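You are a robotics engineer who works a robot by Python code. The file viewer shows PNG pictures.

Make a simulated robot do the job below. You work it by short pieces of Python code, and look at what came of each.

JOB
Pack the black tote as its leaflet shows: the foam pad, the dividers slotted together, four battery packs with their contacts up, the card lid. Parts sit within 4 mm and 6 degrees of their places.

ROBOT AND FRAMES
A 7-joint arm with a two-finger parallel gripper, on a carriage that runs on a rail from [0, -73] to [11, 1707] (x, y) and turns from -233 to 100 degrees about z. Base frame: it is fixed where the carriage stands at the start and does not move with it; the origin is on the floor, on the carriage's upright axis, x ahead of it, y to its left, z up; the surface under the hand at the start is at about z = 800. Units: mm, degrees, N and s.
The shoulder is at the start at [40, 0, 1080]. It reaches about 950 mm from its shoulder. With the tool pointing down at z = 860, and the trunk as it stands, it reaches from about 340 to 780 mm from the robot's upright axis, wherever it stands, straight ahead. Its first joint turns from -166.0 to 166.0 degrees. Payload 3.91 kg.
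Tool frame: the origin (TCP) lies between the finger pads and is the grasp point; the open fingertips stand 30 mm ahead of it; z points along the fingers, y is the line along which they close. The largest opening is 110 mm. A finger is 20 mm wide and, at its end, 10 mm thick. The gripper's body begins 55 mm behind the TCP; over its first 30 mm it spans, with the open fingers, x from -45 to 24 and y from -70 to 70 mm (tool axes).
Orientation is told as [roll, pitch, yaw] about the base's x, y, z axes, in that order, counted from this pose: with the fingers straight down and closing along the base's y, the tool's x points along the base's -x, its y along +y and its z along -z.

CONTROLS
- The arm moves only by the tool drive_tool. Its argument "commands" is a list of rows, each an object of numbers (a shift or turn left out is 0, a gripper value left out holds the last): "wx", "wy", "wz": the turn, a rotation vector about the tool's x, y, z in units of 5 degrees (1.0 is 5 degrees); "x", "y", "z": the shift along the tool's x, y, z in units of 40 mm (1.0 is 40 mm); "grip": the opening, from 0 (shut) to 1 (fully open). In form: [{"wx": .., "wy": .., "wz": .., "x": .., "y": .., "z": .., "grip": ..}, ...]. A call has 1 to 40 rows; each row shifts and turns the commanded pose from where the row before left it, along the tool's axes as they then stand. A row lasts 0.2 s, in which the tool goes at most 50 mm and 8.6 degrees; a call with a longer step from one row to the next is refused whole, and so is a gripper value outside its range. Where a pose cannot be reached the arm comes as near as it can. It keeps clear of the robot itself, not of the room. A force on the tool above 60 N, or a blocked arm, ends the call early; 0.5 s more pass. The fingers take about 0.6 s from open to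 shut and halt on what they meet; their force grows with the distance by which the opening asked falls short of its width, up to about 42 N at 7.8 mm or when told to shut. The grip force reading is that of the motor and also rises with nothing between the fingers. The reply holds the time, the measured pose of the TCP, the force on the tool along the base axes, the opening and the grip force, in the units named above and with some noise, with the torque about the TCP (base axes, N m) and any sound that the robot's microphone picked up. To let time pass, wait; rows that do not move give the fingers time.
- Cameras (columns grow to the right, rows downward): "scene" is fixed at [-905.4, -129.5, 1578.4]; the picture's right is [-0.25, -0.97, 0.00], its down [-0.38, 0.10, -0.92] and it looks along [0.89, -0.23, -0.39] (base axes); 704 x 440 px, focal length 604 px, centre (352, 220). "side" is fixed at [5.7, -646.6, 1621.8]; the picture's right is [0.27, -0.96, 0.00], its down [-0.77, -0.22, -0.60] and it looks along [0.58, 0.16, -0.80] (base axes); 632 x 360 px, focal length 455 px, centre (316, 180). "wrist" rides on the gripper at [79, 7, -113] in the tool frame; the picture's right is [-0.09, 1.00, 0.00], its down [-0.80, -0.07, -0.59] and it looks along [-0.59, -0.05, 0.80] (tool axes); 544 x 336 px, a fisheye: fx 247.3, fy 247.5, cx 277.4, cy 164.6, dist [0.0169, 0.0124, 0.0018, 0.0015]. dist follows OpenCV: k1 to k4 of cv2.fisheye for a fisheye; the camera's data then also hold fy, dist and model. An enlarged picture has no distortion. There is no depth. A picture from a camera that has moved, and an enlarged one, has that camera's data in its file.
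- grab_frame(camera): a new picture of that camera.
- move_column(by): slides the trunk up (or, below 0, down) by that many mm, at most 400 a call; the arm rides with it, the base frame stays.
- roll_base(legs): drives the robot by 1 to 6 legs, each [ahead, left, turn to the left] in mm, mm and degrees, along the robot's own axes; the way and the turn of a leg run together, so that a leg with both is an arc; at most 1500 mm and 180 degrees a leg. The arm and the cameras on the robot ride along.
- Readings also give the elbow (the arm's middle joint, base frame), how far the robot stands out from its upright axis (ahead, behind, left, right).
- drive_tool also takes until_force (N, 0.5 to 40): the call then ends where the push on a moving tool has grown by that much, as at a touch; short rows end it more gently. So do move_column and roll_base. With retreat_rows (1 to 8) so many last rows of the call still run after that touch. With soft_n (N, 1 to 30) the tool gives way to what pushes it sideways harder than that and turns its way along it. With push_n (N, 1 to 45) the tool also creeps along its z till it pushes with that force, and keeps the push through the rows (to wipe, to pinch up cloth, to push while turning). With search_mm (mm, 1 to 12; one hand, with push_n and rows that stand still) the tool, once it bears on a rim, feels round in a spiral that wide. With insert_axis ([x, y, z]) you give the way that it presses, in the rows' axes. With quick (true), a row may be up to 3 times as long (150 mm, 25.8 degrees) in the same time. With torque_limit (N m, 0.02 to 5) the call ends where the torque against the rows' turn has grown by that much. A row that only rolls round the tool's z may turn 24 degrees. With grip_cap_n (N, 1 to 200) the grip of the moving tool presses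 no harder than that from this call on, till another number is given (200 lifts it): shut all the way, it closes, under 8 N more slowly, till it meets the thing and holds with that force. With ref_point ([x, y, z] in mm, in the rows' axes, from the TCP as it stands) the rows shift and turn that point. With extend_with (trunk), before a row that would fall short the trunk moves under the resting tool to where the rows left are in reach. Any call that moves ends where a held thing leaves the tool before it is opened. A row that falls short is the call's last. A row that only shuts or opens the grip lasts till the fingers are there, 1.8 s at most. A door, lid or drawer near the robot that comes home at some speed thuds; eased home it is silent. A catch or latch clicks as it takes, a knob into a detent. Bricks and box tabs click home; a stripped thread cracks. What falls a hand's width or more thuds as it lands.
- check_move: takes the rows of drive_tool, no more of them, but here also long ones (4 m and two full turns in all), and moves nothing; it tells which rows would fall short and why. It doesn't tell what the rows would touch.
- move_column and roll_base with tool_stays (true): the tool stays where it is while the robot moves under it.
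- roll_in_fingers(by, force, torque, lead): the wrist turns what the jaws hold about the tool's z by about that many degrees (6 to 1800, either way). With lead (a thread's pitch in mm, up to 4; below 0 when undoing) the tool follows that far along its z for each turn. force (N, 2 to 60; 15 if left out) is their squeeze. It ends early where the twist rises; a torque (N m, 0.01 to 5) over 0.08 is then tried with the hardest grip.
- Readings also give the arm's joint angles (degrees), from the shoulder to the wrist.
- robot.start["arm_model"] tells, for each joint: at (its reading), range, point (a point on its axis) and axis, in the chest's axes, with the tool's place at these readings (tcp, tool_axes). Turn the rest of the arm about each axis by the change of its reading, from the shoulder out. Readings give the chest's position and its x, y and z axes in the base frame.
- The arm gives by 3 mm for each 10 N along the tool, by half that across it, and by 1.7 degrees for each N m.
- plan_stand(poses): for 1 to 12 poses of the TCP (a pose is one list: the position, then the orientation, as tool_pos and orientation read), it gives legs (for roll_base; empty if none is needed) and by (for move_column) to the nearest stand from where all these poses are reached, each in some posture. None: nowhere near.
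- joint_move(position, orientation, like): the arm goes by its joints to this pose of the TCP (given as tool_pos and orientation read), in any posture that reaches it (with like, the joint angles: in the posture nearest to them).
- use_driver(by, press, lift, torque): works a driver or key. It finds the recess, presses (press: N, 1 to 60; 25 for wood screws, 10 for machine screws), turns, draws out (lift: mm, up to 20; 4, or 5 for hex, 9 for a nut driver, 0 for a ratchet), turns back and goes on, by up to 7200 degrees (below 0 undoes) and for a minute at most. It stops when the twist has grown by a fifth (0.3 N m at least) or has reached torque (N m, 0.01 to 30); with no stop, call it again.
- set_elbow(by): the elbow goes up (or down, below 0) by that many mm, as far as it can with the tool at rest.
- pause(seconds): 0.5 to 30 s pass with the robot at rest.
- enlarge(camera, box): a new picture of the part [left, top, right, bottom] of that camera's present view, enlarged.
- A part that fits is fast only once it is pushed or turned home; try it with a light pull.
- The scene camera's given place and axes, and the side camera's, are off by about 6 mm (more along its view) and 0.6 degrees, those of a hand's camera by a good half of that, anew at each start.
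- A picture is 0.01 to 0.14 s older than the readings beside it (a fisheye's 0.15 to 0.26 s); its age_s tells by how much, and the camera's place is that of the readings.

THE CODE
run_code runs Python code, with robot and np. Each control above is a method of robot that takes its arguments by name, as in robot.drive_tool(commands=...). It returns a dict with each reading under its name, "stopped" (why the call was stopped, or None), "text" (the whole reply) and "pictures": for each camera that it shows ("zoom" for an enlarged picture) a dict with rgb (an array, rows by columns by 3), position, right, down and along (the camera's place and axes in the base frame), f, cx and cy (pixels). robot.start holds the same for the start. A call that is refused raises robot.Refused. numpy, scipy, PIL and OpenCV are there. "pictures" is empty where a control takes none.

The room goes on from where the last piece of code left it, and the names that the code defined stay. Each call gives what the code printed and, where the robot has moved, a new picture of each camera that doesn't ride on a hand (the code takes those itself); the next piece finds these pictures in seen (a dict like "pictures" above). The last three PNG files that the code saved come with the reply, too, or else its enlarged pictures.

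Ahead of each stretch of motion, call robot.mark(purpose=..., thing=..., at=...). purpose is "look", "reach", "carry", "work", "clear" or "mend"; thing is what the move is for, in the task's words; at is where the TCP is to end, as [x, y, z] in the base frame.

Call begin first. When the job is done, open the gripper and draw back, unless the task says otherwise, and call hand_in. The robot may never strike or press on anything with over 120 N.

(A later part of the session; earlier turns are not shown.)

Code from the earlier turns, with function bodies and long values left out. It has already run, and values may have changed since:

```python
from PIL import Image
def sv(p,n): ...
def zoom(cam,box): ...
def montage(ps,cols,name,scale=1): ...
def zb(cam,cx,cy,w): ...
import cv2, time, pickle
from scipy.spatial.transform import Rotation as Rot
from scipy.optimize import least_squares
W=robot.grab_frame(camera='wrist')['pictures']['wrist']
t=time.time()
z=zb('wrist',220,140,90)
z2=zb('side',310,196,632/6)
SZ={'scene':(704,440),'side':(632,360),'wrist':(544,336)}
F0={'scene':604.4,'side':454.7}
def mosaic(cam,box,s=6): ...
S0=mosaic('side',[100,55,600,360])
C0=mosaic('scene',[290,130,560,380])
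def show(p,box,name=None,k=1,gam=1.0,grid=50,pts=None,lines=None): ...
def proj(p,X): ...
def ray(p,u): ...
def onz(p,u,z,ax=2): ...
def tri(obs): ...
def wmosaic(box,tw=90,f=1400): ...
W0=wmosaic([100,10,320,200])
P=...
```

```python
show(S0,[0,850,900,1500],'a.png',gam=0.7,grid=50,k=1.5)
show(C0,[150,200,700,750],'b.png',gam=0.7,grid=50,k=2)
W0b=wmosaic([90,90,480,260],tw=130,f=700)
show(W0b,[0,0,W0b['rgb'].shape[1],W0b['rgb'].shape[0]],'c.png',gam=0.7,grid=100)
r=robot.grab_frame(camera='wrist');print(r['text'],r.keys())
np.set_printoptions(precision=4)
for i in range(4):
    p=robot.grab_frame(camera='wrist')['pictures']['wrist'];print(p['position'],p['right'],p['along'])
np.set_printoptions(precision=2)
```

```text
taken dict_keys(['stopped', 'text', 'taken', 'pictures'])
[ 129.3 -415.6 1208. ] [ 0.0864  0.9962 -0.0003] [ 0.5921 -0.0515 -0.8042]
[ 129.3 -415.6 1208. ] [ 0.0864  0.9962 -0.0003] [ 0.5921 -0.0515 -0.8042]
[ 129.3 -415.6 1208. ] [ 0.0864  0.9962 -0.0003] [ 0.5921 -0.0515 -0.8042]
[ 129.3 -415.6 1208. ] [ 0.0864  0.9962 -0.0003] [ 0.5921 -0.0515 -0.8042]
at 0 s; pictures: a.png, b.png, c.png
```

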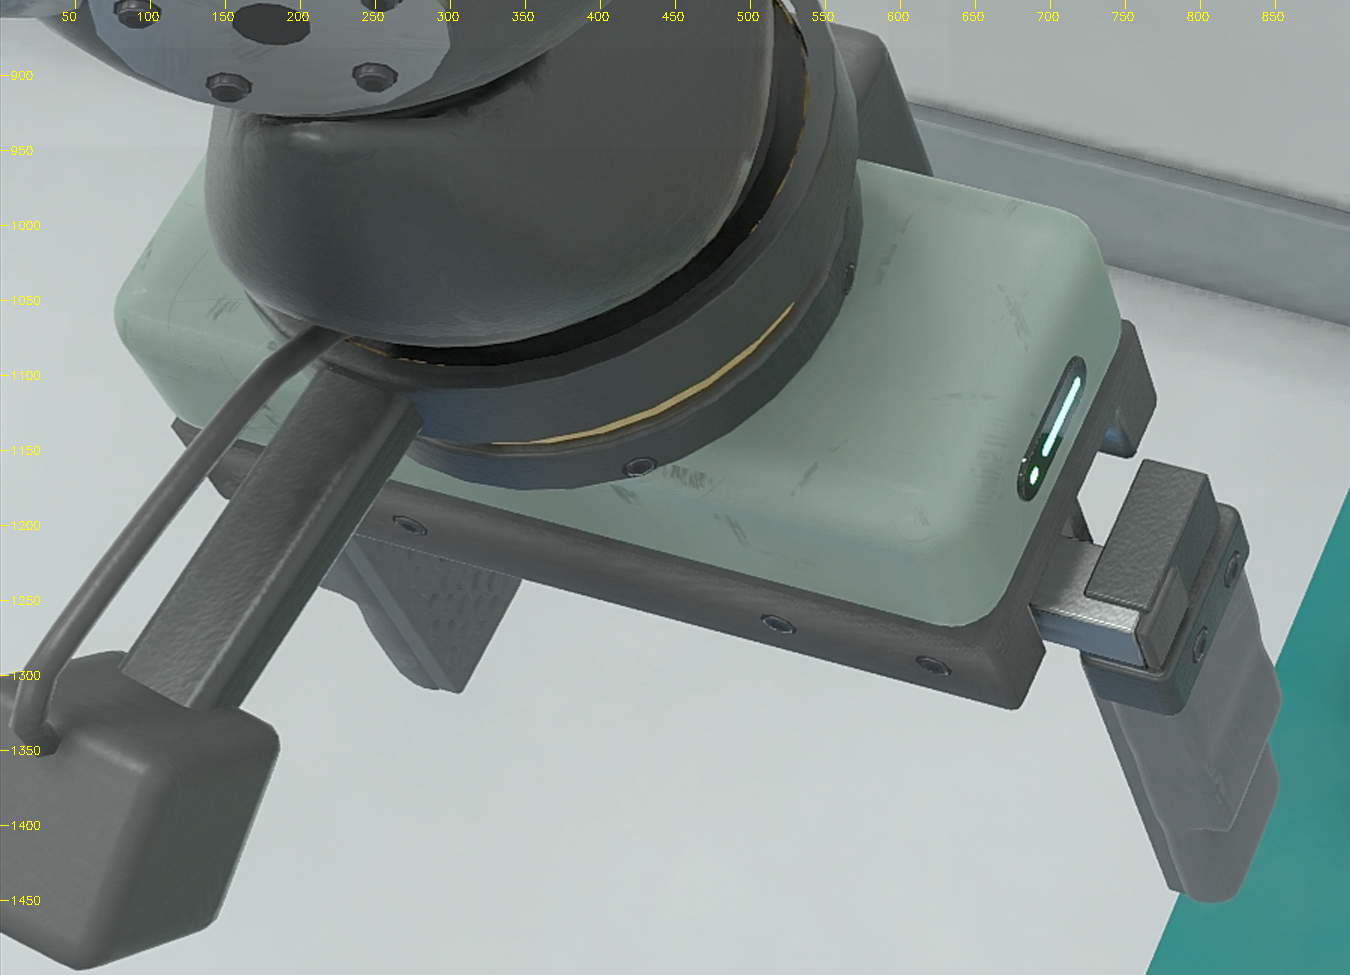

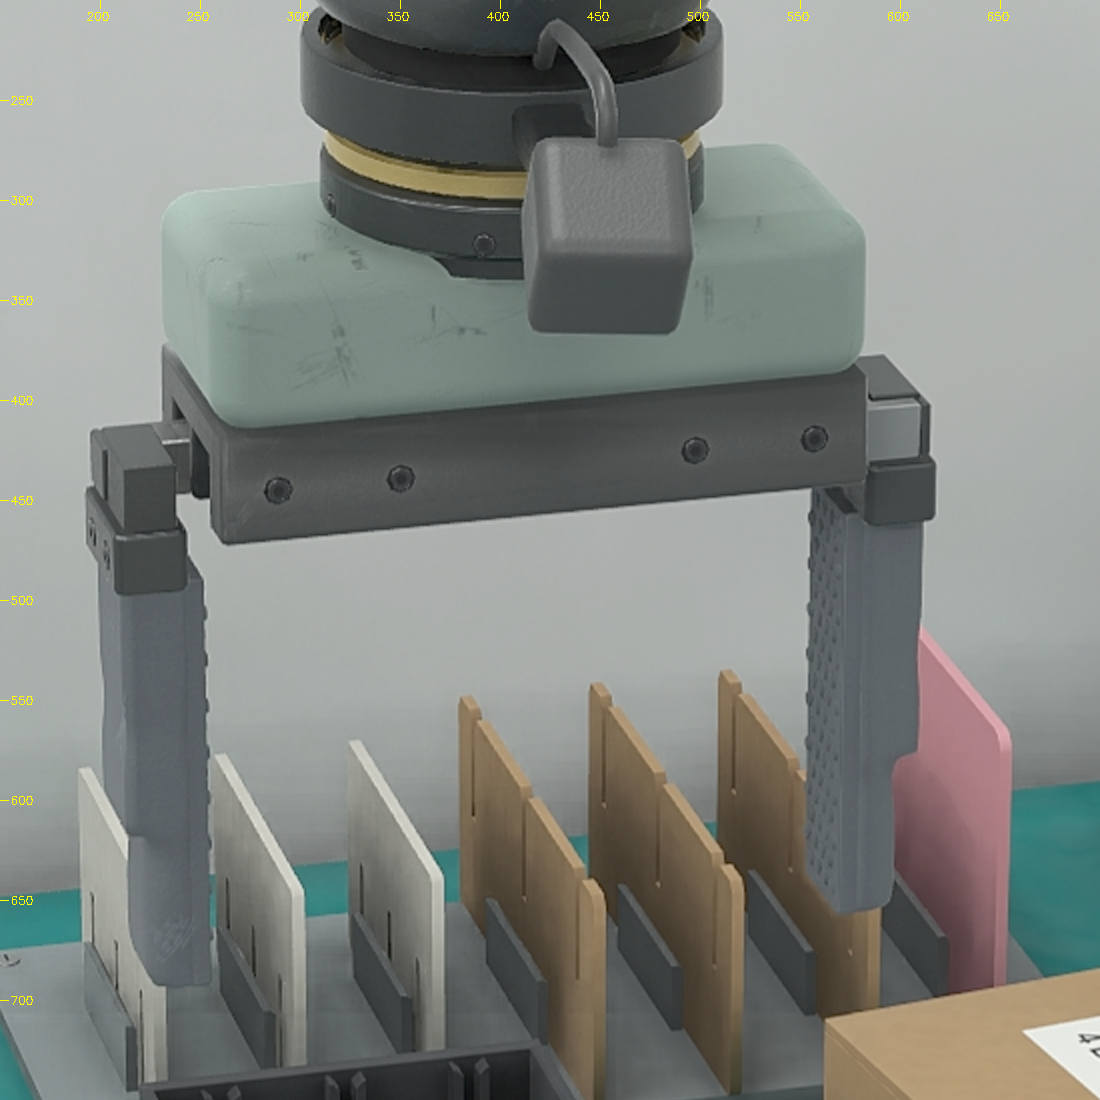

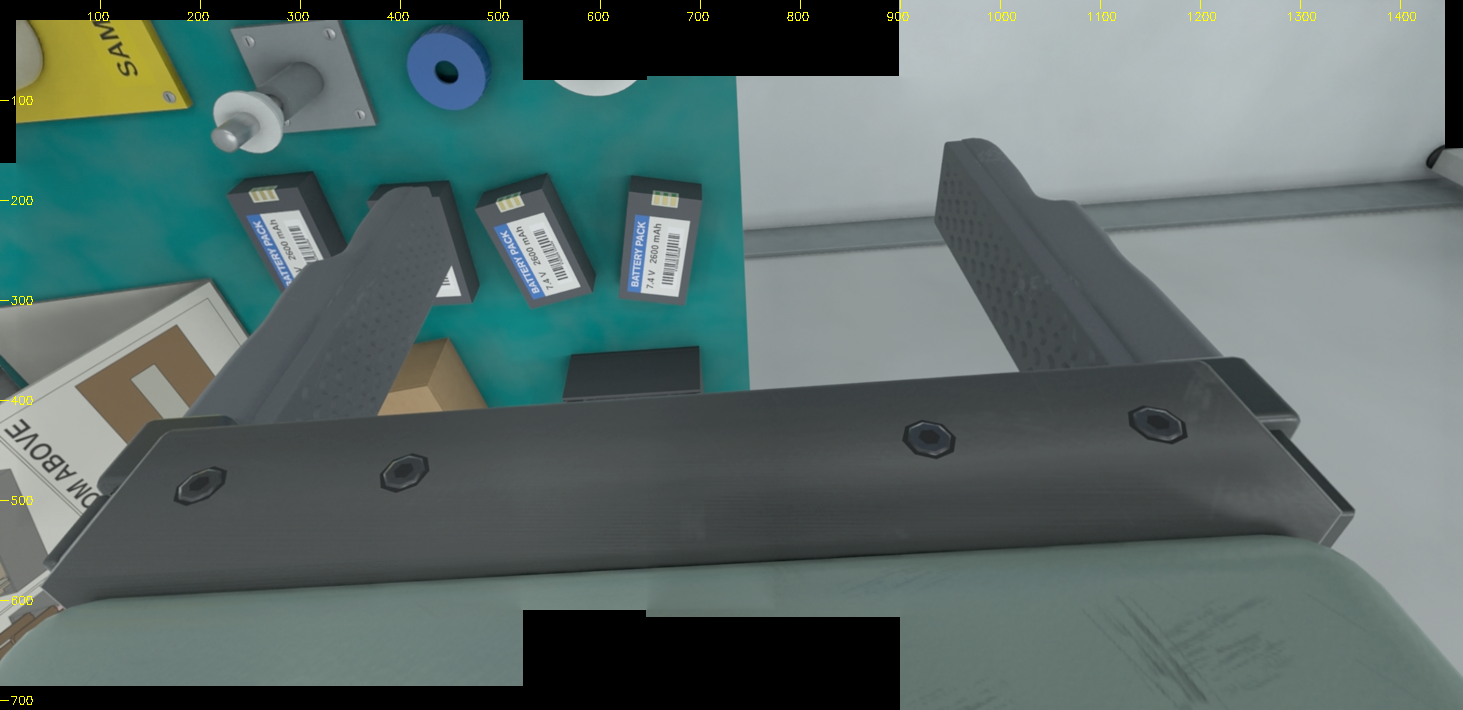

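```python
D0=np.diag([-1.,1,-1])
def Rt(o): return Rot.from_euler('xyz',o,degrees=True).as_matrix()@D0
def eul(R): return Rot.from_matrix(R@D0).as_euler('xyz',degrees=True)
def Rz(a): return Rot.from_euler('z',a,degrees=True).as_matrix()
def Rx(a): return Rot.from_euler('x',a,degrees=True).as_matrix()
def Ry(a): return Rot.from_euler('y',a,degrees=True).as_matrix()
def RV(v): return cv2.Rodrigues(np.radians(np.array(v,float)))[0]
def camR(p):
    U,_,V=np.linalg.svd(np.c_[p['right'],p['down'],p['along']]);return U@V
ST={}   # station -> tool pos, R (reading)
ST[0]=(np.array(robot.start['tool_pos']),Rt(robot.start['orientation']))
for p in (S0,C0,W0,W0b): p['st']=0
class BA:
    def __init__(s): s.v={};s.pr={};s.obs={};s.extra={}
    def par(s,n,v,sig=None):
        v=np.atleast_1d(np.array(v,float));s.v[n]=v.copy()
        s.pr[n]=(v.copy(),np.ones(len(v))*(1e3 if sig is None else np.array(sig,float)))
    def tool(s,st,v=None):
        v=v or s.v;t,R=ST[st];d=v.get('st%s'%st,np.zeros(6));return t+d[:3],RV(d[3:])@R
    def cam(s,p,v=None):
        v=v or s.v;R=camR(p);c=p['position'];d=v[p['cam']]
        c=c+R@d[:3];R=R@RV(d[3:6])
        if p['cam']=='wrist' and 'st%s'%p.get('st') in v:
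            e=v['st%s'%p['st']];t=ST[p['st']][0];Q=RV(e[3:]);c=t+e[:3]+Q@(c-t);R=Q@R
        q=dict(p);q.update(position=c,right=R[:,0],down=R[:,1],along=R[:,2],f=p['f']*(1+d[6]/100));return q
    def res(s,v,detail=False):
        out=[];cc={};det=[]
        for key,(p,fn,u,sg) in s.obs.items():
            if id(p) not in cc: cc[id(p)]=s.cam(p,v)
            X=fn(v)
            U=proj(cc[id(p)],X)
            if len(U)==2:
                d=U[1]-U[0];n=np.array([-d[1],d[0]])/np.linalg.norm(d);e=(np.atleast_2d(u)-U[0])@n
            else: e=U[0]-u
            out.append(e/sg);det.append((key,e))
        for k,fn in s.extra.items():
            e=np.atleast_1d(fn(v));out.append(e);det.append((k,e))
        if detail: return det
        for n,(m,sg) in s.pr.items(): out.append((v[n]-m)/sg)
        return np.concatenate(out)
    def solve(s,free=None,thr=2.5):
        names=free or list(s.v);ix=np.cumsum([0]+[len(s.v[n]) for n in names])
        def un(x):
            v=dict(s.v)
            for i,n in enumerate(names): v[n]=x[ix[i]:ix[i+1]]
            return v
        r=least_squares(lambda x:s.res(un(x)),np.concatenate([s.v[n] for n in names]),loss='soft_l1',f_scale=2.5,x_scale='jac',max_nfev=25)
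        s.v=un(r.x);sd=np.sqrt(np.diag(np.linalg.pinv(r.jac.T@r.jac)));s.sd={n:sd[ix[i]:ix[i+1]] for i,n in enumerate(names)}
        print('cost',r.cost,'n',len(r.fun))
        for k,e in s.res(s.v,True):
            if np.abs(e).max()>thr: print('  big',k,e)
    def rep(s,*ns):
        for n in ns: print(n,s.v[n],'+-',s.sd.get(n))
B=BA()
B.par('scene',np.zeros(7),[5,5,10,.6,.6,.6,.3]);B.par('side',np.zeros(7),[5,5,10,.6,.6,.6,.3]);B.par('wrist',np.zeros(7),[3,3,5,.35,.35,.35,.3])
STSIG=[.3,.3,.3,.06,.06,.06]
B.par('st0',np.zeros(6),STSIG)
B.par('zt',800,20)
B.par('tote',[547,-490,0]);B.par('toteD',[142,98,48])
B.par('lid',[537,-672,8]);B.par('lidD',[152,109,52])
B.par('packD',[80,46,22])
for i,(x,y,a) in enumerate([(375,-460,-12),(370,-535,12),(365,-613,0),(360,-690,0)]): B.par('p%d'%(i+1),[x,y,a])
def boxpt(n,D,sx,sy,sz):
    def fn(v):
        x,y,a=v[n][:3];L,Wd,H=v[D][:3];c,s_=np.cos(np.radians(a)),np.sin(np.radians(a));u,w=sx*L/2,sy*Wd/2
        return np.array([x+c*u-s_*w,y+s_*u+c*w,v['zt'][0]+sz*H])
    return fn
CN={'fl':(1,1,1),'fr':(1,-1,1),'nl':(-1,1,1),'nr':(-1,-1,1),'flb':(1,1,0),'frb':(1,-1,0),'nlb':(-1,1,0),'nrb':(-1,-1,0)}
PN={}
def nm(p): return PN.setdefault(id(p),p['cam']+str(p.get('st'))+'_'+str(len(PN)))
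def addbox(p,n,D,d,sg=1.2):
    for k,u in d.items(): B.obs[(nm(p),n,k)]=(p,boxpt(n,D,*CN[k]),np.array(u,float),sg)
def addpt(n,obs,sg=1.0):
    if n not in B.v: B.par(n,tri([(B.cam(p),u) for p,u in obs])[0])
    for p,u in obs: B.obs[(nm(p),n)]=(p,lambda v,n=n:v[n],np.array(u,float),sg)
addbox(S0,'tote','toteD',{k[5:]:v[0] for k,v in P.items() if k.startswith('tote')})
addbox(C0,'tote','toteD',{k[5:]:v[1] for k,v in P.items() if k.startswith('tote')})
addbox(W0,'tote','toteD',{'nlb':(1430,1320),'nrb':(1174,1336)},1.5)
addbox(S0,'lid','lidD',{k[4:]:v[0] for k,v in P.items() if k.startswith('lid')})
addbox(C0,'lid','lidD',{k[4:]:v[1] for k,v in P.items() if k.startswith('lid')})
addbox(W0,'lid','lidD',{'nlb':(928,1303),'nl':(886,1400)},1.5)
addbox(S0,'p1','packD',{'fl':(1036,1114),'fr':(1154,1171),'nl':(903,1309),'nr':(1024,1371),'nlb':(910,1340),'nrb':(1029,1401)})
addbox(S0,'p2','packD',{'fl':(1196,1201),'fr':(1334,1207),'nl':(1175,1433),'nr':(1322,1441),'nlb':(1178,1462),'nrb':(1321,1470)})
addbox(S0,'p3','packD',{'fl':(1442,1259),'fr':(1578,1296),'nl':(1372,1485),'nr':(1515,1528),'nlb':(1371,1515),'nrb':(1512,1557)})
addbox(S0,'p4','packD',{'fl':(1679,1361),'fr':(1821,1394),'nl':(1632,1604),'nr':(1783,1642),'nlb':(1625,1631),'nrb':(1774,1668)})
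addbox(C0,'p1','packD',{'fl':(329,987),'fr':(435,985),'nl':(331,1085),'nr':(443,1083),'nlb':(332,1133)})
addbox(C0,'p2','packD',{'fl':(476,989),'fr':(570,965),'nl':(571,1075),'nr':(665,1049),'nrb':(664,1096)})
addbox(C0,'p3','packD',{'fl':(660,962),'fr':(762,952),'nl':(718,1054),'nr':(821,1042),'nrb':(820,1089),'nlb':(717,1102)})
addbox(C0,'p4','packD',{'fl':(845,955),'fr':(943,941),'nr':(1021,1030),'nrb':(1018,1077)})
addbox(W0,'p1','packD',{'fl':(1402,1239),'fr':(1269,1224),'nl':(1435,1028),'nr':(1288,1011),'nlb':(1434,996),'nrb':(1293,978)},1.5)
addbox(W0,'p2','packD',{'fl':(1217,1212),'fr':(1094,1246),'nl':(1115,1006),'nr':(981,1046),'nlb':(1126,973),'flb':(1223,1177)},1.5)
addbox(W0,'p3','packD',{'fl':(976,1233),'nlb':(931,989),'flb':(991,1197)},1.5)
addbox(W0,'p4','packD',{'nl':(626,1003),'nr':(484,1018),'nlb':(657,970)},1.5)
for k in('scr','scr2','tab'): addpt(k,[(S0,P[k][0]),(C0,P[k][1])])
addpt('scr3',[(S0,P['scr3'][0]),(C0,P['scr3'][1]),(W0,(749,858))])
addpt('scr4',[(S0,P['scr4'][0]),(C0,P['scr4'][1])])
addpt('blue',[(S0,P['blue'][0]),(C0,P['blue'][1]),(W0,(924,772.5))])
B.extra['tabz']=lambda v:[(v['tab'][2]-v['zt'][0])/0.5,(v['scr'][2]-v['scr2'][2])/0.2]
B.par('rail',[13,25,45,-62])
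def railpt(st,i):
    def fn(v):
        t,R=B.tool(st,v);x,y1,y2,z=v['rail'];return t+R@np.array([x,[-y2,-y1,y1,y2][i],z])
    return fn
def toolpt(st,X):
    def fn(v):
        t,R=B.tool(st,v);return t+R@np.array(X(v) if callable(X) else X,float)
    return fn
def addrail(p,d,sg=1.0):
    for i,u in d.items(): B.obs[(nm(p),'rail',i)]=(p,railpt(p['st'],i),np.array(u,float),sg)
addrail(S0,{0:(932/1.5,850+665/1.5),1:(778/1.5,850+624/1.5),2:(409/1.5,850+525/1.5)})
addrail(C0,{0:(150+815/2,200+438/2),1:(150+696/2,200+450/2),2:(150+401/2,200+478/2),3:(150+279/2,200+490/2)})
addrail(W0b,{0:(199,485),1:(404,471),2:(929.5,437.5),3:(1158.5,423)},1.5)
# finger tips: centre of the pad's end edge
B.obs['f1']=(S0,toolpt(0,[8,55,30]),np.array([461/1.5,850+692/1.5]),8)
B.obs['f2']=(S0,toolpt(0,[8,-55,30]),np.array([1170/1.5,850+890/1.5]),8)
B.obs['f3']=(C0,toolpt(0,[8,55,30]),np.array([150+210/2,200+985/2]),3)
B.obs['f4']=(C0,toolpt(0,[8,-55,30]),np.array([150+833/2,200+912/2]),3)
B.obs['f5']=(W0b,toolpt(0,[8,55,30]),np.array([945,141]),6)
B.obs['f6']=(W0b,toolpt(0,[8,-55,30]),np.array([430,187]),6)
B.solve();B.rep(*B.v)
```

```text
cost 33.86368899594013 n 321
  big ('scene0_1', 'tote', 'fr') [ 2.72 -0.09]
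  big f1 [3.35 1.13]
  big f2 [-4.07 -3.34]
  big f3 [ 2.51 -1.14]
  big f5 [-3.58  1.85]
scene [ 0.01 -3.86  6.25  0.54 -0.46  0.14 -0.06] +- [2.71 1.91 7.56 0.08 0.13 0.07 0.28]
side [ 1.42  3.48  0.93  0.08 -0.04  0.02  0.13] +- [1.73 1.69 4.01 0.14 0.13 0.11 0.26]
wrist [ 0.59  1.69  6.61 -0.35 -0.04  0.25  0.18] +- [0.22 0.67 1.28 0.14 0.12 0.09 0.22]
st0 [-0.01  0.01 -0.   -0.   -0.01 -0.  ] +- [0.3  0.3  0.3  0.06 0.06 0.06]
zt [799.55] +- [2.25]
tote [ 540.36 -485.62   -0.32] +- [3.01 1.06 0.16]
toteD [140.21  96.66  47.99] +- [1.11 0.68 0.49]
lid [ 526.97 -662.87    8.2 ] +- [2.96 1.85 0.16]
lidD [149.74 105.69  52.59] +- [1.16 0.74 0.49]
packD [80.   44.97 22.19] +- [0.56 0.31 0.26]
p1 [ 371.31 -455.42  -12.76] +- [1.95 0.75 0.19]
p2 [ 364.71 -533.47   12.51] +- [1.92 1.01 0.19]
p3 [ 359.93 -606.5    -1.54] +- [1.91 1.38 0.2 ]
p4 [ 346.82 -687.83    1.2 ] +- [1.87 1.85 0.21]
scr [ 662.89 -436.65  805.58] +- [4.   1.27 2.42]
scr2 [ 779.62 -437.26  805.63] +- [4.9  1.49 2.42]
tab [ 831.47 -402.1   799.5 ] +- [5.24 1.6  2.33]
scr3 [ 271.73 -621.18  805.07] +- [1.53 1.43 2.25]
scr4 [ 271.28 -667.58  804.99] +- [1.58 1.71 2.29]
blue [ 249.02 -559.15  815.33] +- [1.4  1.06 2.18]
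rail [ 22.47  25.19  45.87 -64.13] +- [0.89 0.18 0.32 0.95]
at 0 s; pictures: none, as the robot has not moved
```

```python
show(S0,[1250,300,1680,720],'a.png',gam=0.8,grid=20,k=3)
show(S0,[1580,320,1960,760],'b.png',gam=0.8,grid=20,k=3)
show(C0,[170,500,680,900],'c.png',gam=0.6,grid=20,k=3)
```

```text
at 0 s; pictures: a.png, b.png, c.png
```

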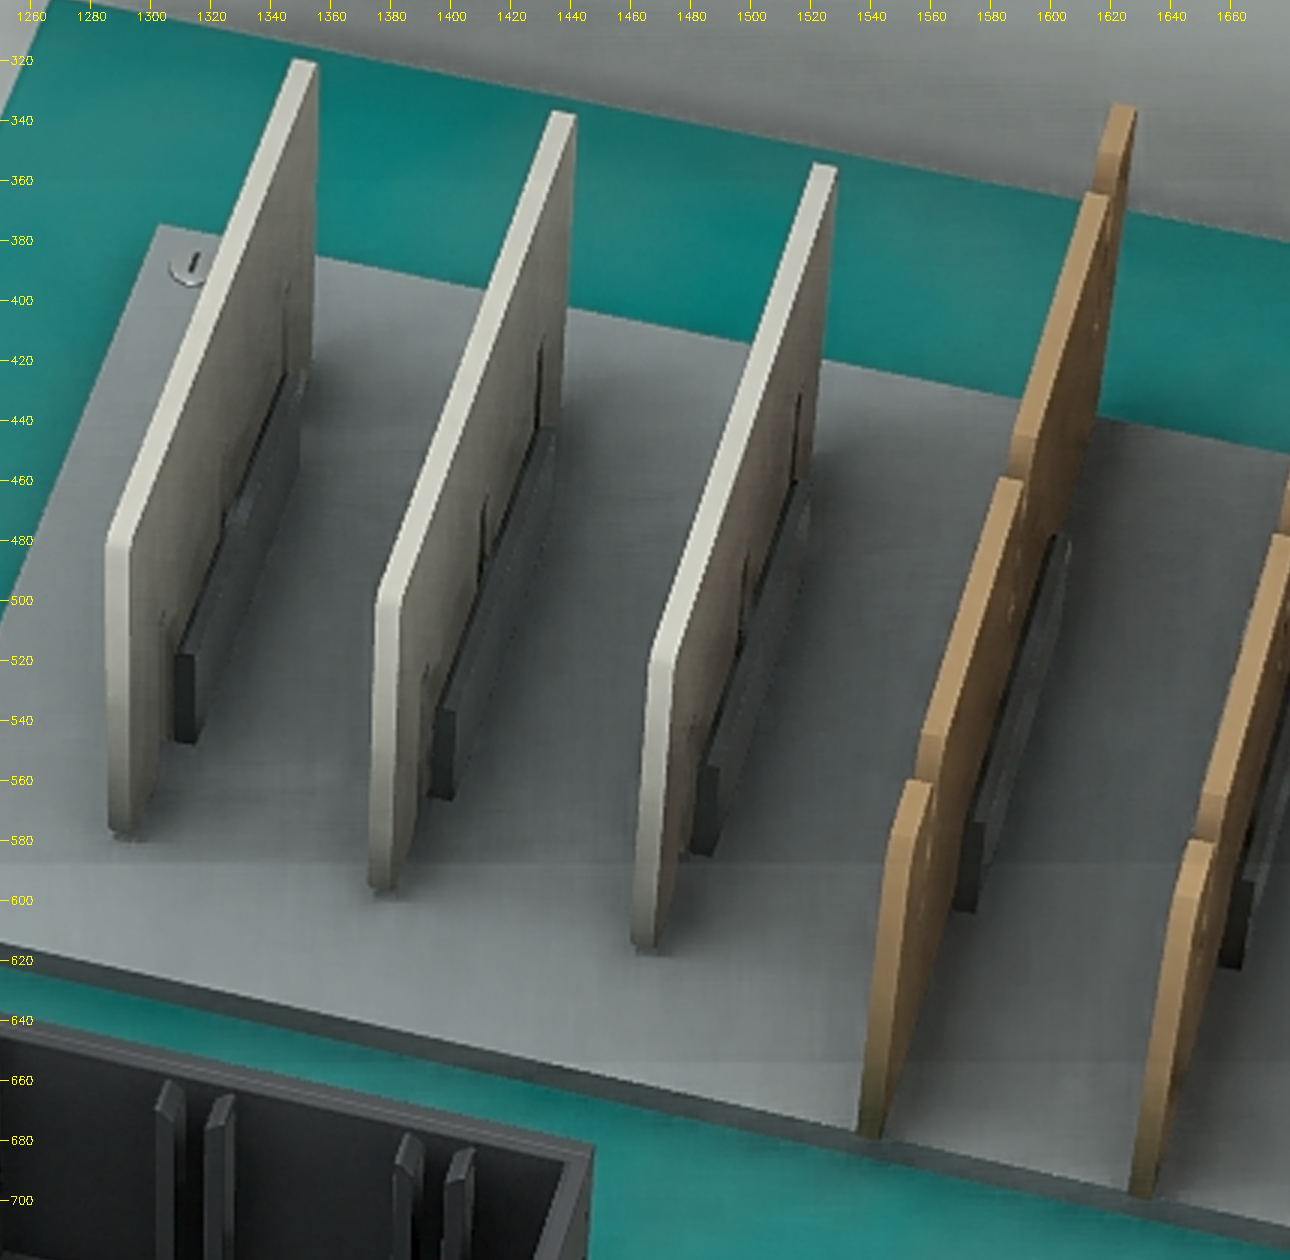

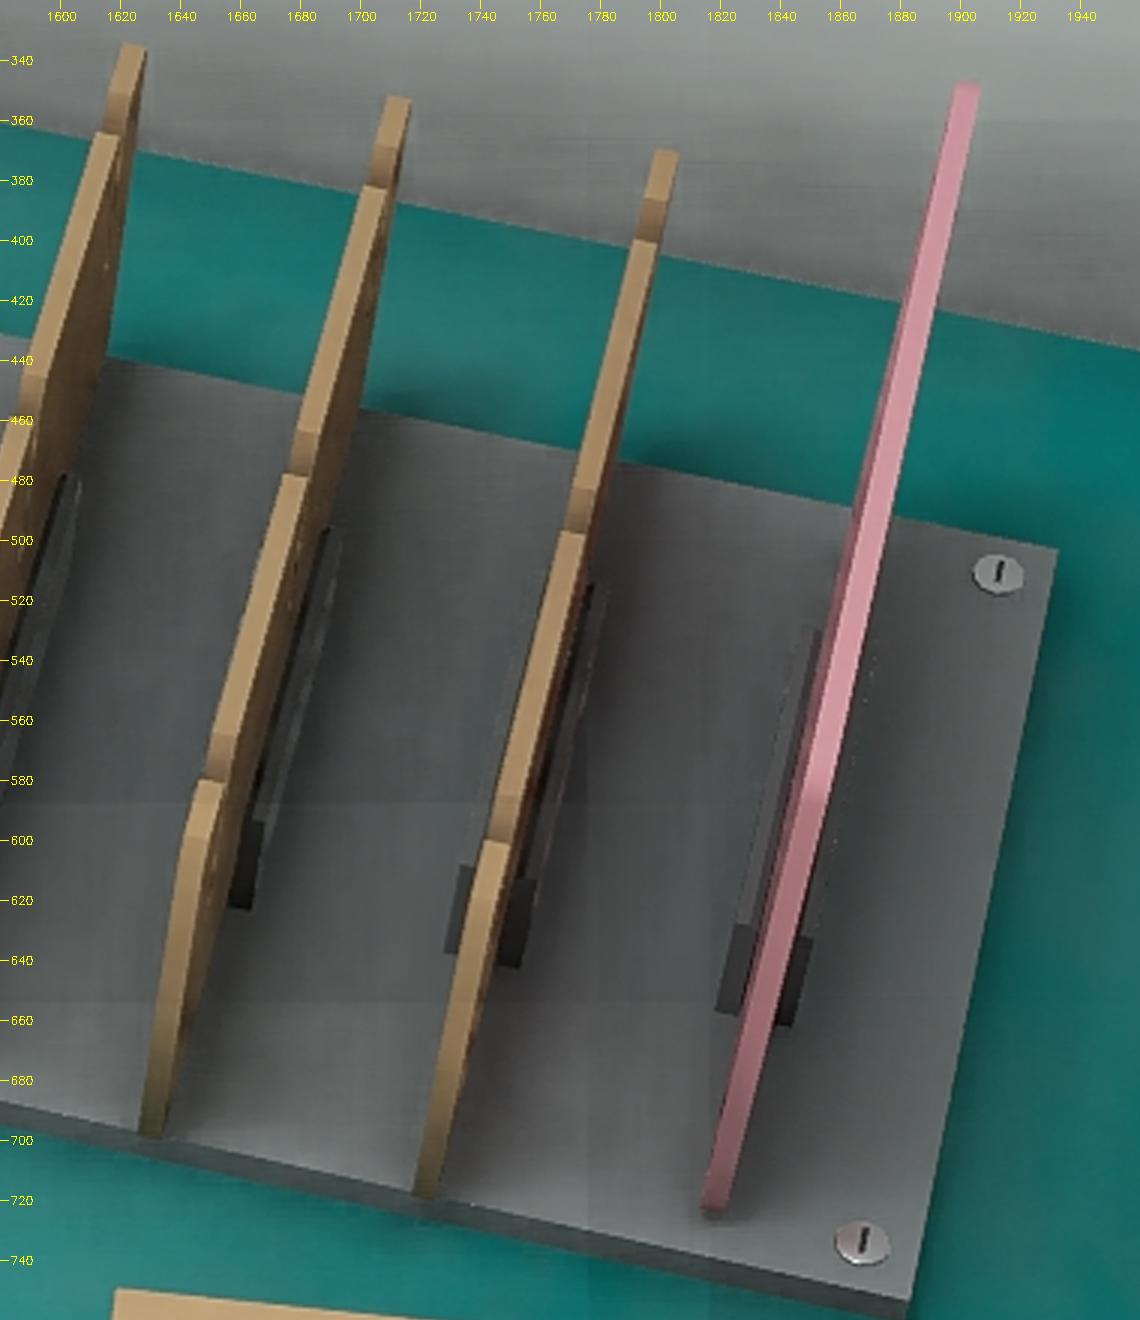

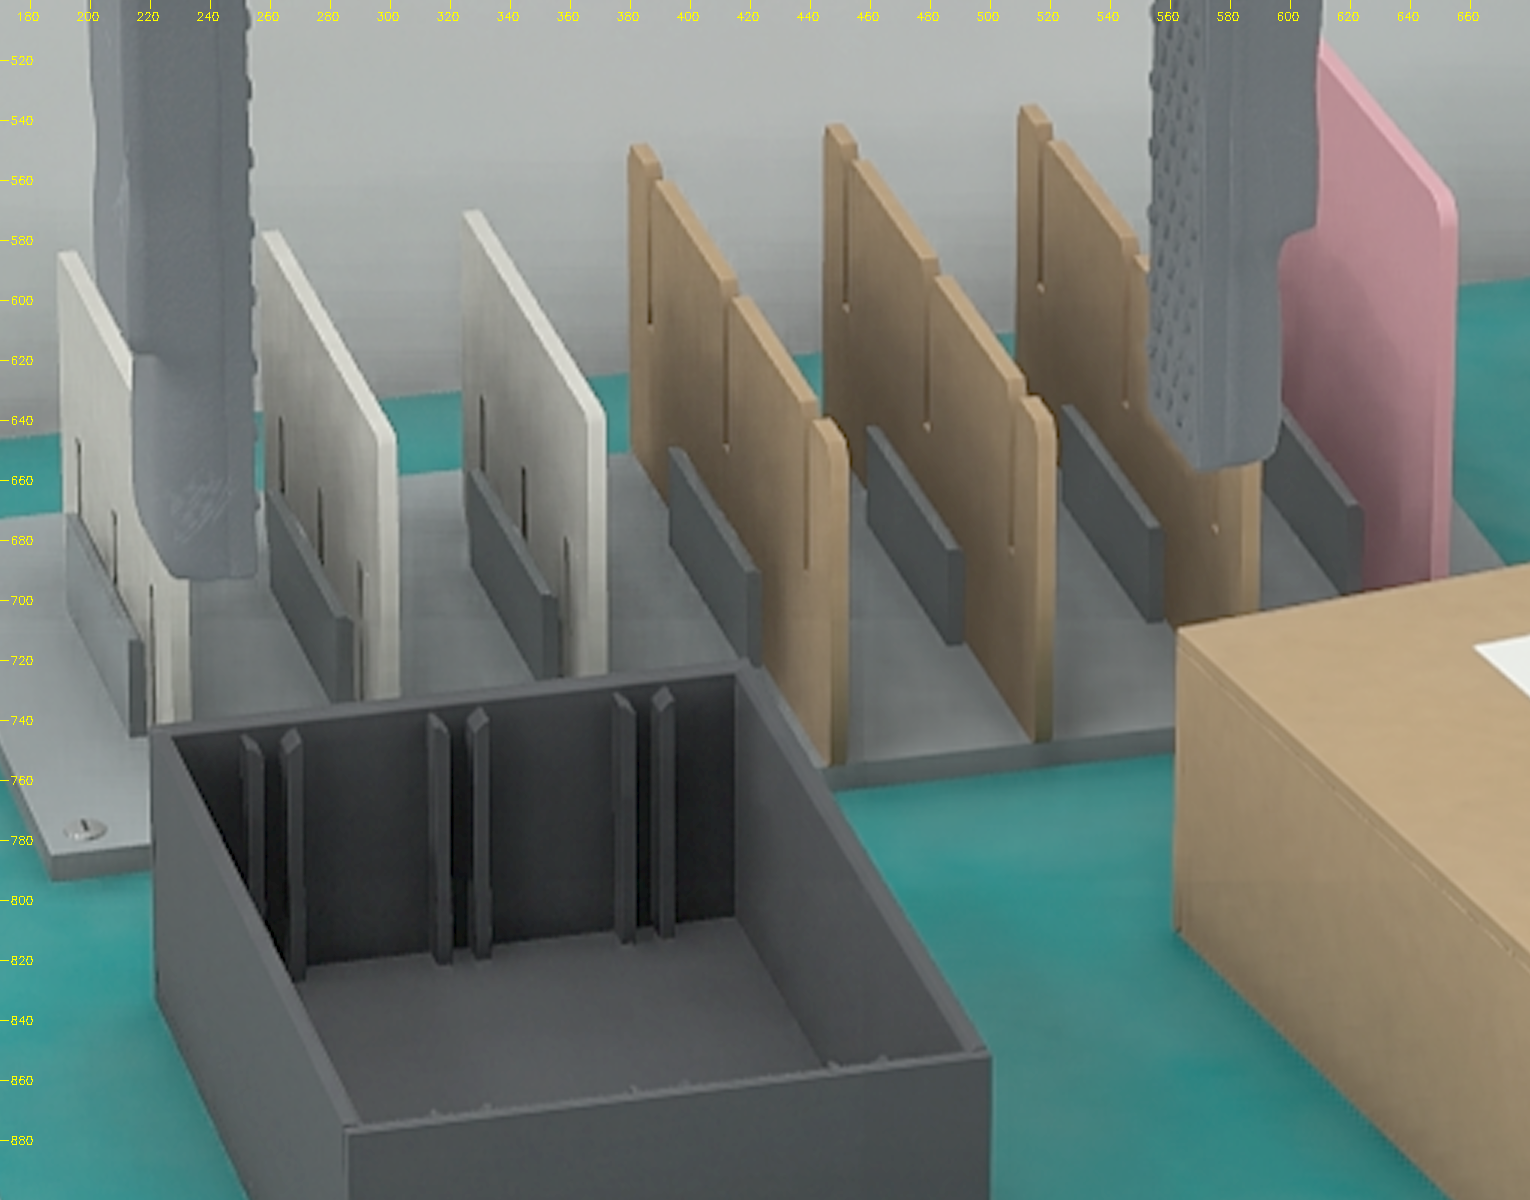

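```python
def uv(l,t,k): return lambda x,y:(l+x/k,t+y/k)
a=uv(1250,300,3);b=uv(1580,320,3);c=uv(170,500,3)
Q={'w1f':(a(305,61),c(68,252)),'w2f':(a(565,112),c(271,232)),'w3f':(a(826,165),c(473,211)),'w2n':(a(387,602),c(387,440)),'w3n':(a(661,658),c(597,418)),
'L1f':(b(135,45),c(640,145)),'L2f':(b(400,97),c(835,125)),'L3f':(b(667,150),c(1030,106)),
'L1a':(b(107,134),c(665,181)),'L2a':(b(376,187),c(861,160)),'L3a':(b(646,240),c(1057,141)),
'L1b':(a(1011,480),c(743,297)),'L2b':(b(295,475),c(945,276)),'L1c':(a(920,782),c(824,419)),'L2c':(b(212,780),c(1031,397)),
'L1nb':(a(869,1138),c(838,765)),'L2nb':(b(150,1138),c(1043,741)),'padn':(b(816,792),c(1448,208)),
'rk_nl':((1211,606),c(52,855))}
for k,(u,w) in Q.items():
    X,e=tri([(B.cam(S0),u),(B.cam(C0),w)]);print(k,X,np.round(e,1))
def ortho(p,o,ex,ey,xr,yr,s=6,gam=0.7,tick=10,cal=True):
    q=B.cam(p) if cal else p
    xs=np.arange(xr[0],xr[1],np.sign(xr[1]-xr[0])/s)+0.5*np.sign(xr[1]-xr[0])/s;ys=np.arange(yr[0],yr[1],np.sign(yr[1]-yr[0])/s)+0.5*np.sign(yr[1]-yr[0])/s
    gx,gy=np.meshgrid(xs,ys)
    X=np.array(o,float)+gx.reshape(-1,1)*np.array(ex)+gy.reshape(-1,1)*np.array(ey)
    U=(proj(q,X)-0.5).reshape(gx.shape+(2,)).astype(np.float32)
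    im=cv2.remap(p['rgb'],U[...,0],U[...,1],cv2.INTER_CUBIC)
    im=np.ascontiguousarray((255*(im/255.)**gam).astype(np.uint8))
    for x in range(int(np.ceil(min(xr)/tick))*tick,int(max(xr))+1,tick):
        X_=int(abs(x-xr[0])*s);cv2.putText(im,str(x),(X_-14,12),0,0.38,(255,255,0),1)
        for y in range(int(np.ceil(min(yr)/tick))*tick,int(max(yr))+1,tick):
            Y_=int(abs(y-yr[0])*s);cv2.drawMarker(im,(X_,Y_),(255,255,0),cv2.MARKER_CROSS,4,1)
    for y in range(int(np.ceil(min(yr)/tick))*tick,int(max(yr))+1,tick):
        cv2.putText(im,str(y),(0,int(abs(y-yr[0])*s)+4),0,0.38,(255,255,0),1)
    return im
EX,EY,EZ=np.eye(3)
s_=B.cam(S0)
print('pad bottom near',onz(s_,b(713,1212),807),'screws',onz(s_,b(999,572),805.6),onz(s_,b(863,1241),805.6))
montage([ortho(S0,[0,0,847.5],EY,EX,(-425,-545),(620,460),gam=.5),ortho(C0,[607.5,0,0],EY,EZ,(-425,-545),(870,790),gam=.5)],2,'a.png')
```

```text
w1f [ 765.08 -456.55  862.83] [0. 0.]
w2f [ 765.27 -491.7   862.61] [0.1 0.1]
w3f [ 764.57 -526.79  862.97] [0.1 0.1]
w2n [ 675.78 -491.03  862.41] [0. 0.]
w3n [ 675.85 -526.11  862.36] [0.1 0.1]
L1f [ 786.3  -561.85  862.69] [0. 0.]
L2f [ 786.29 -596.89  862.66] [0. 0.]
L3f [ 785.94 -631.98  862.71] [0.1 0.1]
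L1a [ 768.89 -561.74  863.  ] [0.1 0.1]
L2a [ 769.1  -596.86  862.92] [0.1 0.1]
L3a [ 769.18 -631.98  862.74] [0. 0.]
L1b [ 716.26 -561.57  863.14] [0.1 0.1]
L2b [ 716.26 -596.59  863.15] [0.2 0.2]
L1c [ 664.04 -561.34  863.15] [0. 0.]
L2c [ 664.14 -596.38  863.1 ] [0.1 0.1]
L1nb [ 654.4  -561.27  805.2 ] [0. 0.]
L2nb [ 654.12 -596.29  805.34] [0.1 0.1]
padn [ 657.26 -665.87  891.47] [0.7 0.7]
rk_nl [ 655.92 -430.02  804.64] [0. 0.]
pad bottom near [ 660.18 -666.67  807.  ] screws [ 778.71 -686.15  805.6 ] [ 661.83 -685.48  805.6 ]
at 0 s; pictures: a.png
```

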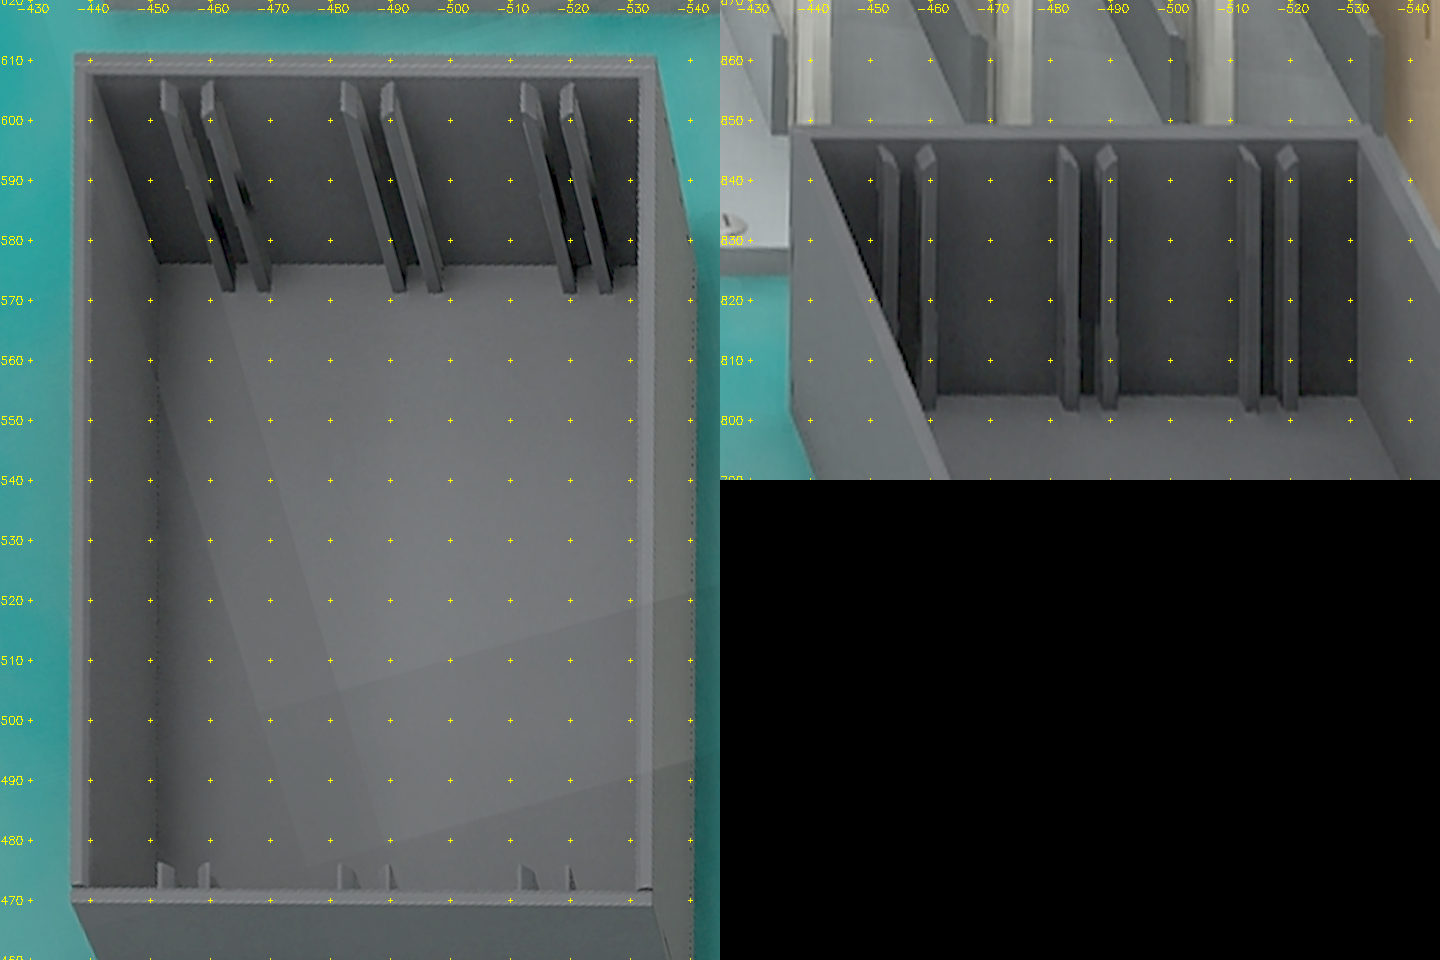

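```python
show(S0,[1950,0,3000,1700],'a.png',grid=100,k=0.8)
show(C0,[400,80,1620,1500],'b.png',grid=100,k=0.9)
def Rtool(zdir,xhint):
    z=np.array(zdir,float);z/=np.linalg.norm(z);x=np.array(xhint,float);x-=z*(x@z);x/=np.linalg.norm(x);return np.c_[x,np.cross(z,x),z]
def Rtilt(th,flip,yaw=0):
    t=np.radians(th);return Rz(yaw)@Rtool([np.sin(t),0,-np.cos(t)],np.array([np.cos(t),0,np.sin(t)])*(1 if flip else -1))
def pose6(t,R): return [float(v) for v in list(t)+list(eul(R))]
for n,t,R in [('pad',[655,-667,895],Rtilt(60,1)),('L3',[700,-632,874],Rtilt(55,1)),('L3b',[680,-632,874],Rtilt(50,1)),('L1',[700,-561,874],Rtilt(40,1)),('W3',[708,-526,878],Rtilt(28,1)),('down',[720,-561,878],Rtilt(0,1)),('lid',[527,-663,860],Rtilt(0,0)),('lid',[520,-663,860],Rtilt(15,0))]:
    try: print(n,robot.plan_stand(poses=[pose6(t,R)])['text'])
    except robot.Refused as e: print(n,e)
```

```text
pad legs: None
by: None
L3 legs: None
by: None
L3b legs: None
by: None
L1 legs: None
by: None
W3 legs: None
by: None
down legs: None
by: None
lid legs: None
by: None
lid legs: None
by: None
at 0 s; pictures: scene, side, a.png, b.png
```

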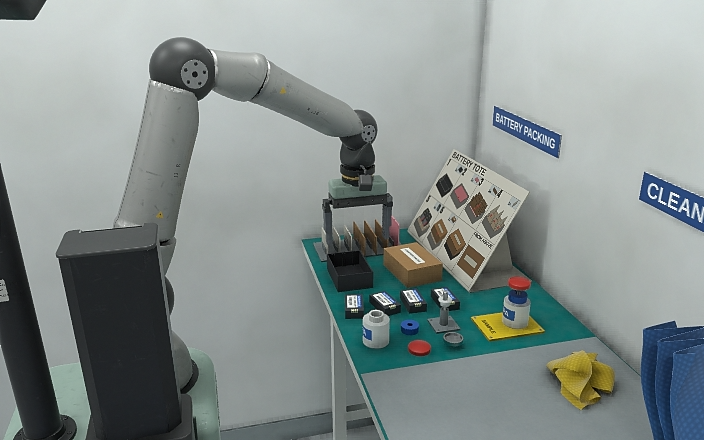

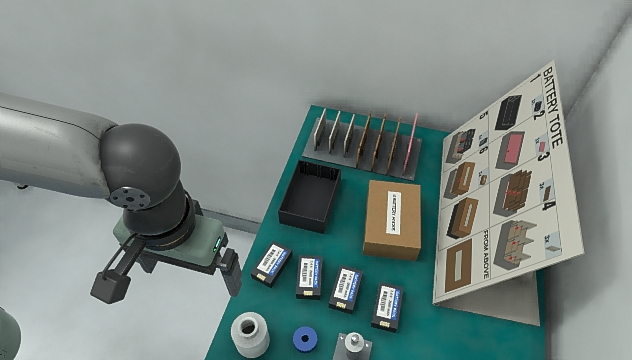

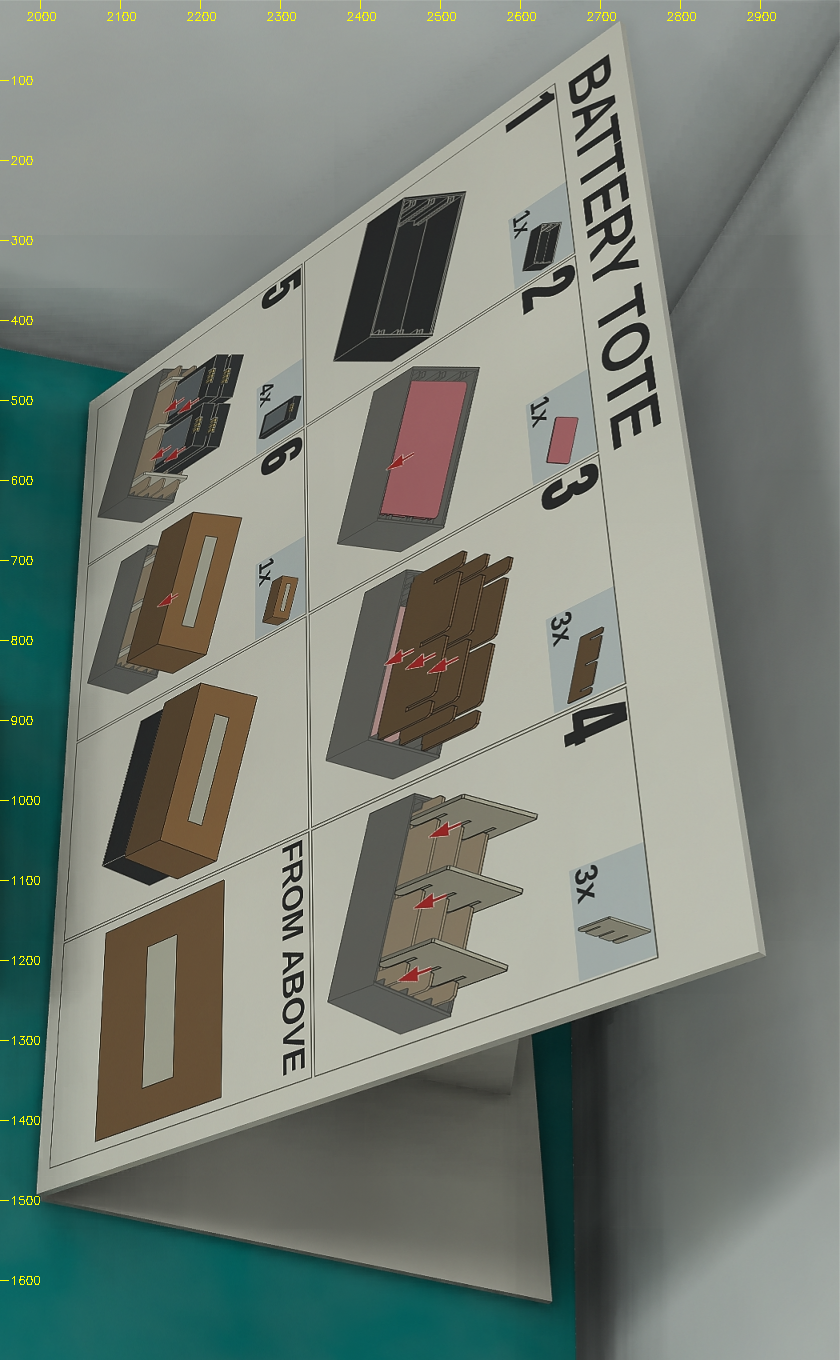

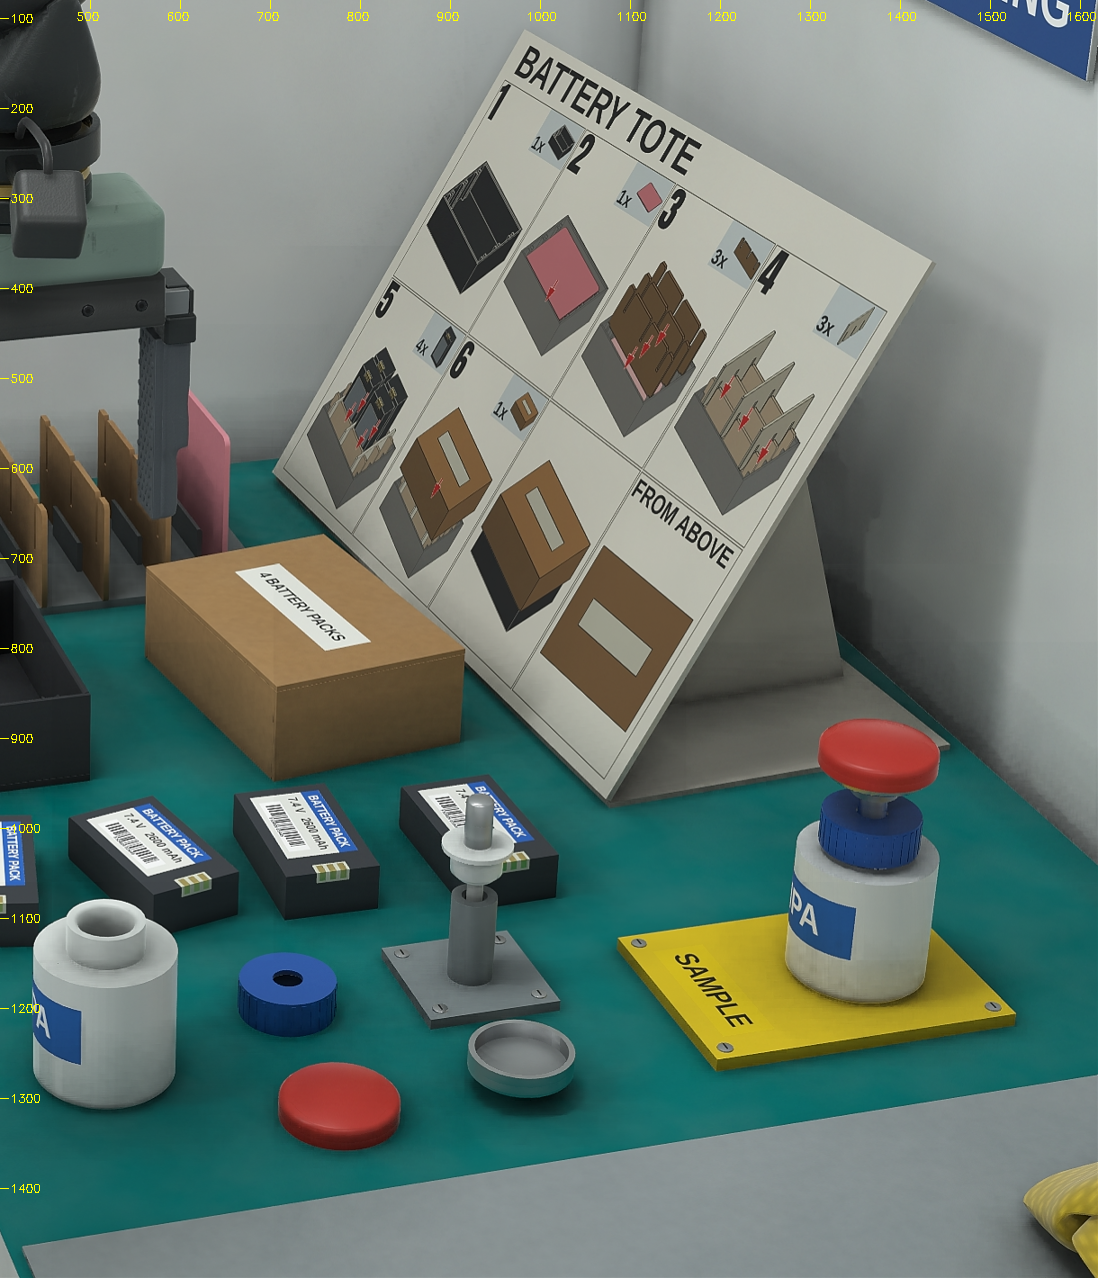

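```python
a=uv(1950,0,.8);c=uv(400,80,.9)
LF={}
for k,(u,w) in {'tl':(a(620,22),c(523,32)),'tr':(a(759,950),c(931,260)),'br':(a(37,1192),c(604,796)),'bl':(a(90,403),c(273,471))}.items():
    LF[k],e=tri([(B.cam(S0),u),(B.cam(C0),w)]);print(k,LF[k],e)
print('bottle top',tri([(B.cam(S0),(187,1580)),(B.cam(C0),c(106,919)),(B.cam(W0),(1203,708))]))
print('bottle shoulder',tri([(B.cam(S0),(893,1649)),(B.cam(C0),c(105,950)),(B.cam(W0),(1214,690))]))
print('bottle top',tri([(B.cam(S0),(887,1630)),(B.cam(C0),c(106,919))]))
print('pump top',tri([(B.cam(S0),(1531,1696)),(B.cam(C0),c(479,799))]))
ex=LF['br']-LF['bl'];Lx=np.linalg.norm(ex);ex/=Lx;ey=LF['tl']-LF['bl'];Ly=np.linalg.norm(ey);ey/=Ly
Image.fromarray(ortho(S0,LF['bl'],ex,ey,(0,Lx),(Ly,0),s=3.2,tick=1000)).save('a.png')
z=zb('side',465,146,60);z['cam']='side';z2=zb('scene',426,218,70);z2['cam']='scene'
montage([ortho(z,LF['bl'],ex,ey,(0,130),(150,0),s=5,tick=1000,gam=.5),ortho(z2,LF['bl'],ex,ey,(0,130),(150,0),s=5,tick=1000,gam=.5)],2,'b.png')
for n,t,R in [('tote',[540,-486,880],Rtilt(0,0)),('a',[570,-520,880],Rtilt(0,0)),('b',[500,-600,880],Rtilt(0,0)),('c',[0,-800,880],Rtilt(0,0)),('d',[0,-760,880],Rtilt(0,0)),('e',[500,1000,880],Rtilt(0,0)),('f',[1200,0,880],Rtilt(0,0))]:
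    try: print(n,robot.plan_stand(poses=[pose6(t,R)])['text'])
    except robot.Refused as e: print(n,e)
def row(t0,R0,t1,R1,g=None):
    d=R0.T@(np.array(t1,float)-t0)/40;w=Rot.from_matrix(R0.T@R1).as_rotvec(degrees=True)/5
    r=dict(x=d[0],y=d[1],z=d[2],wx=w[0],wy=w[1],wz=w[2]);r={k:float(v) for k,v in r.items()}
    if g is not None: r['grip']=float(g)
    return r
for n,t,R in [('pad',[655,-667+73,895],Rtilt(60,0)),('L1',[700,-561+73,874],Rtilt(40,0)),('tote',[540,-486,880],Rtilt(0,0))]:
    print(n,robot.check_move(commands=[row(*ST[0],t,R)])['text'])
```

```text
tl [ 811.94 -894.29 1062.46] [0.829879483569845, 0.8298794835699614]
tr [ 385.69 -916.99 1065.92] [0.7330124560321638, 0.7330124560320226]
br [ 378.18 -767.26  806.63] [0.606032821285398, 0.6060328212855631]
bl [ 797.94 -742.98  806.51] [0.26088050299548243, 0.2608805029954814]
bottle top (array([ 150.03, -411.11,  989.85]), [68.53689461611172, 64.20265217556879, 55.146372930845956])
bottle shoulder (array([ 223.76, -468.86,  858.82]), [0.28048407606245906, 0.2626819193220072, 0.32250971605895296])
bottle top (array([ 224.21, -469.03,  873.48]), [0.02035808628959754, 0.020358086289729543])
pump top (array([ 248.39, -643.57,  892.16]), [0.22882125878409668, 0.2288212587838658])
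tote legs: [[-0.5, -77.2, 0.0]]
by: 0.0
a legs: [[-0.5, -77.2, 0.0]]
by: 0.0
b legs: [[-0.5, -77.2, 0.0]]
by: 0.0
c legs: [[-0.5, -77.2, 0.0], [0.0, 0.0, -30.0]]
by: 0.0
d legs: [[-0.5, -77.2, 0.0]]
by: 0.0
e legs: [[4.2, 668.8, 0.0]]
by: 0.0
f legs: None
by: None
pad every row is in reach
L1 every row is in reach
tote every row is in reach
at 0 s; pictures: scene, side, a.png, b.png
```

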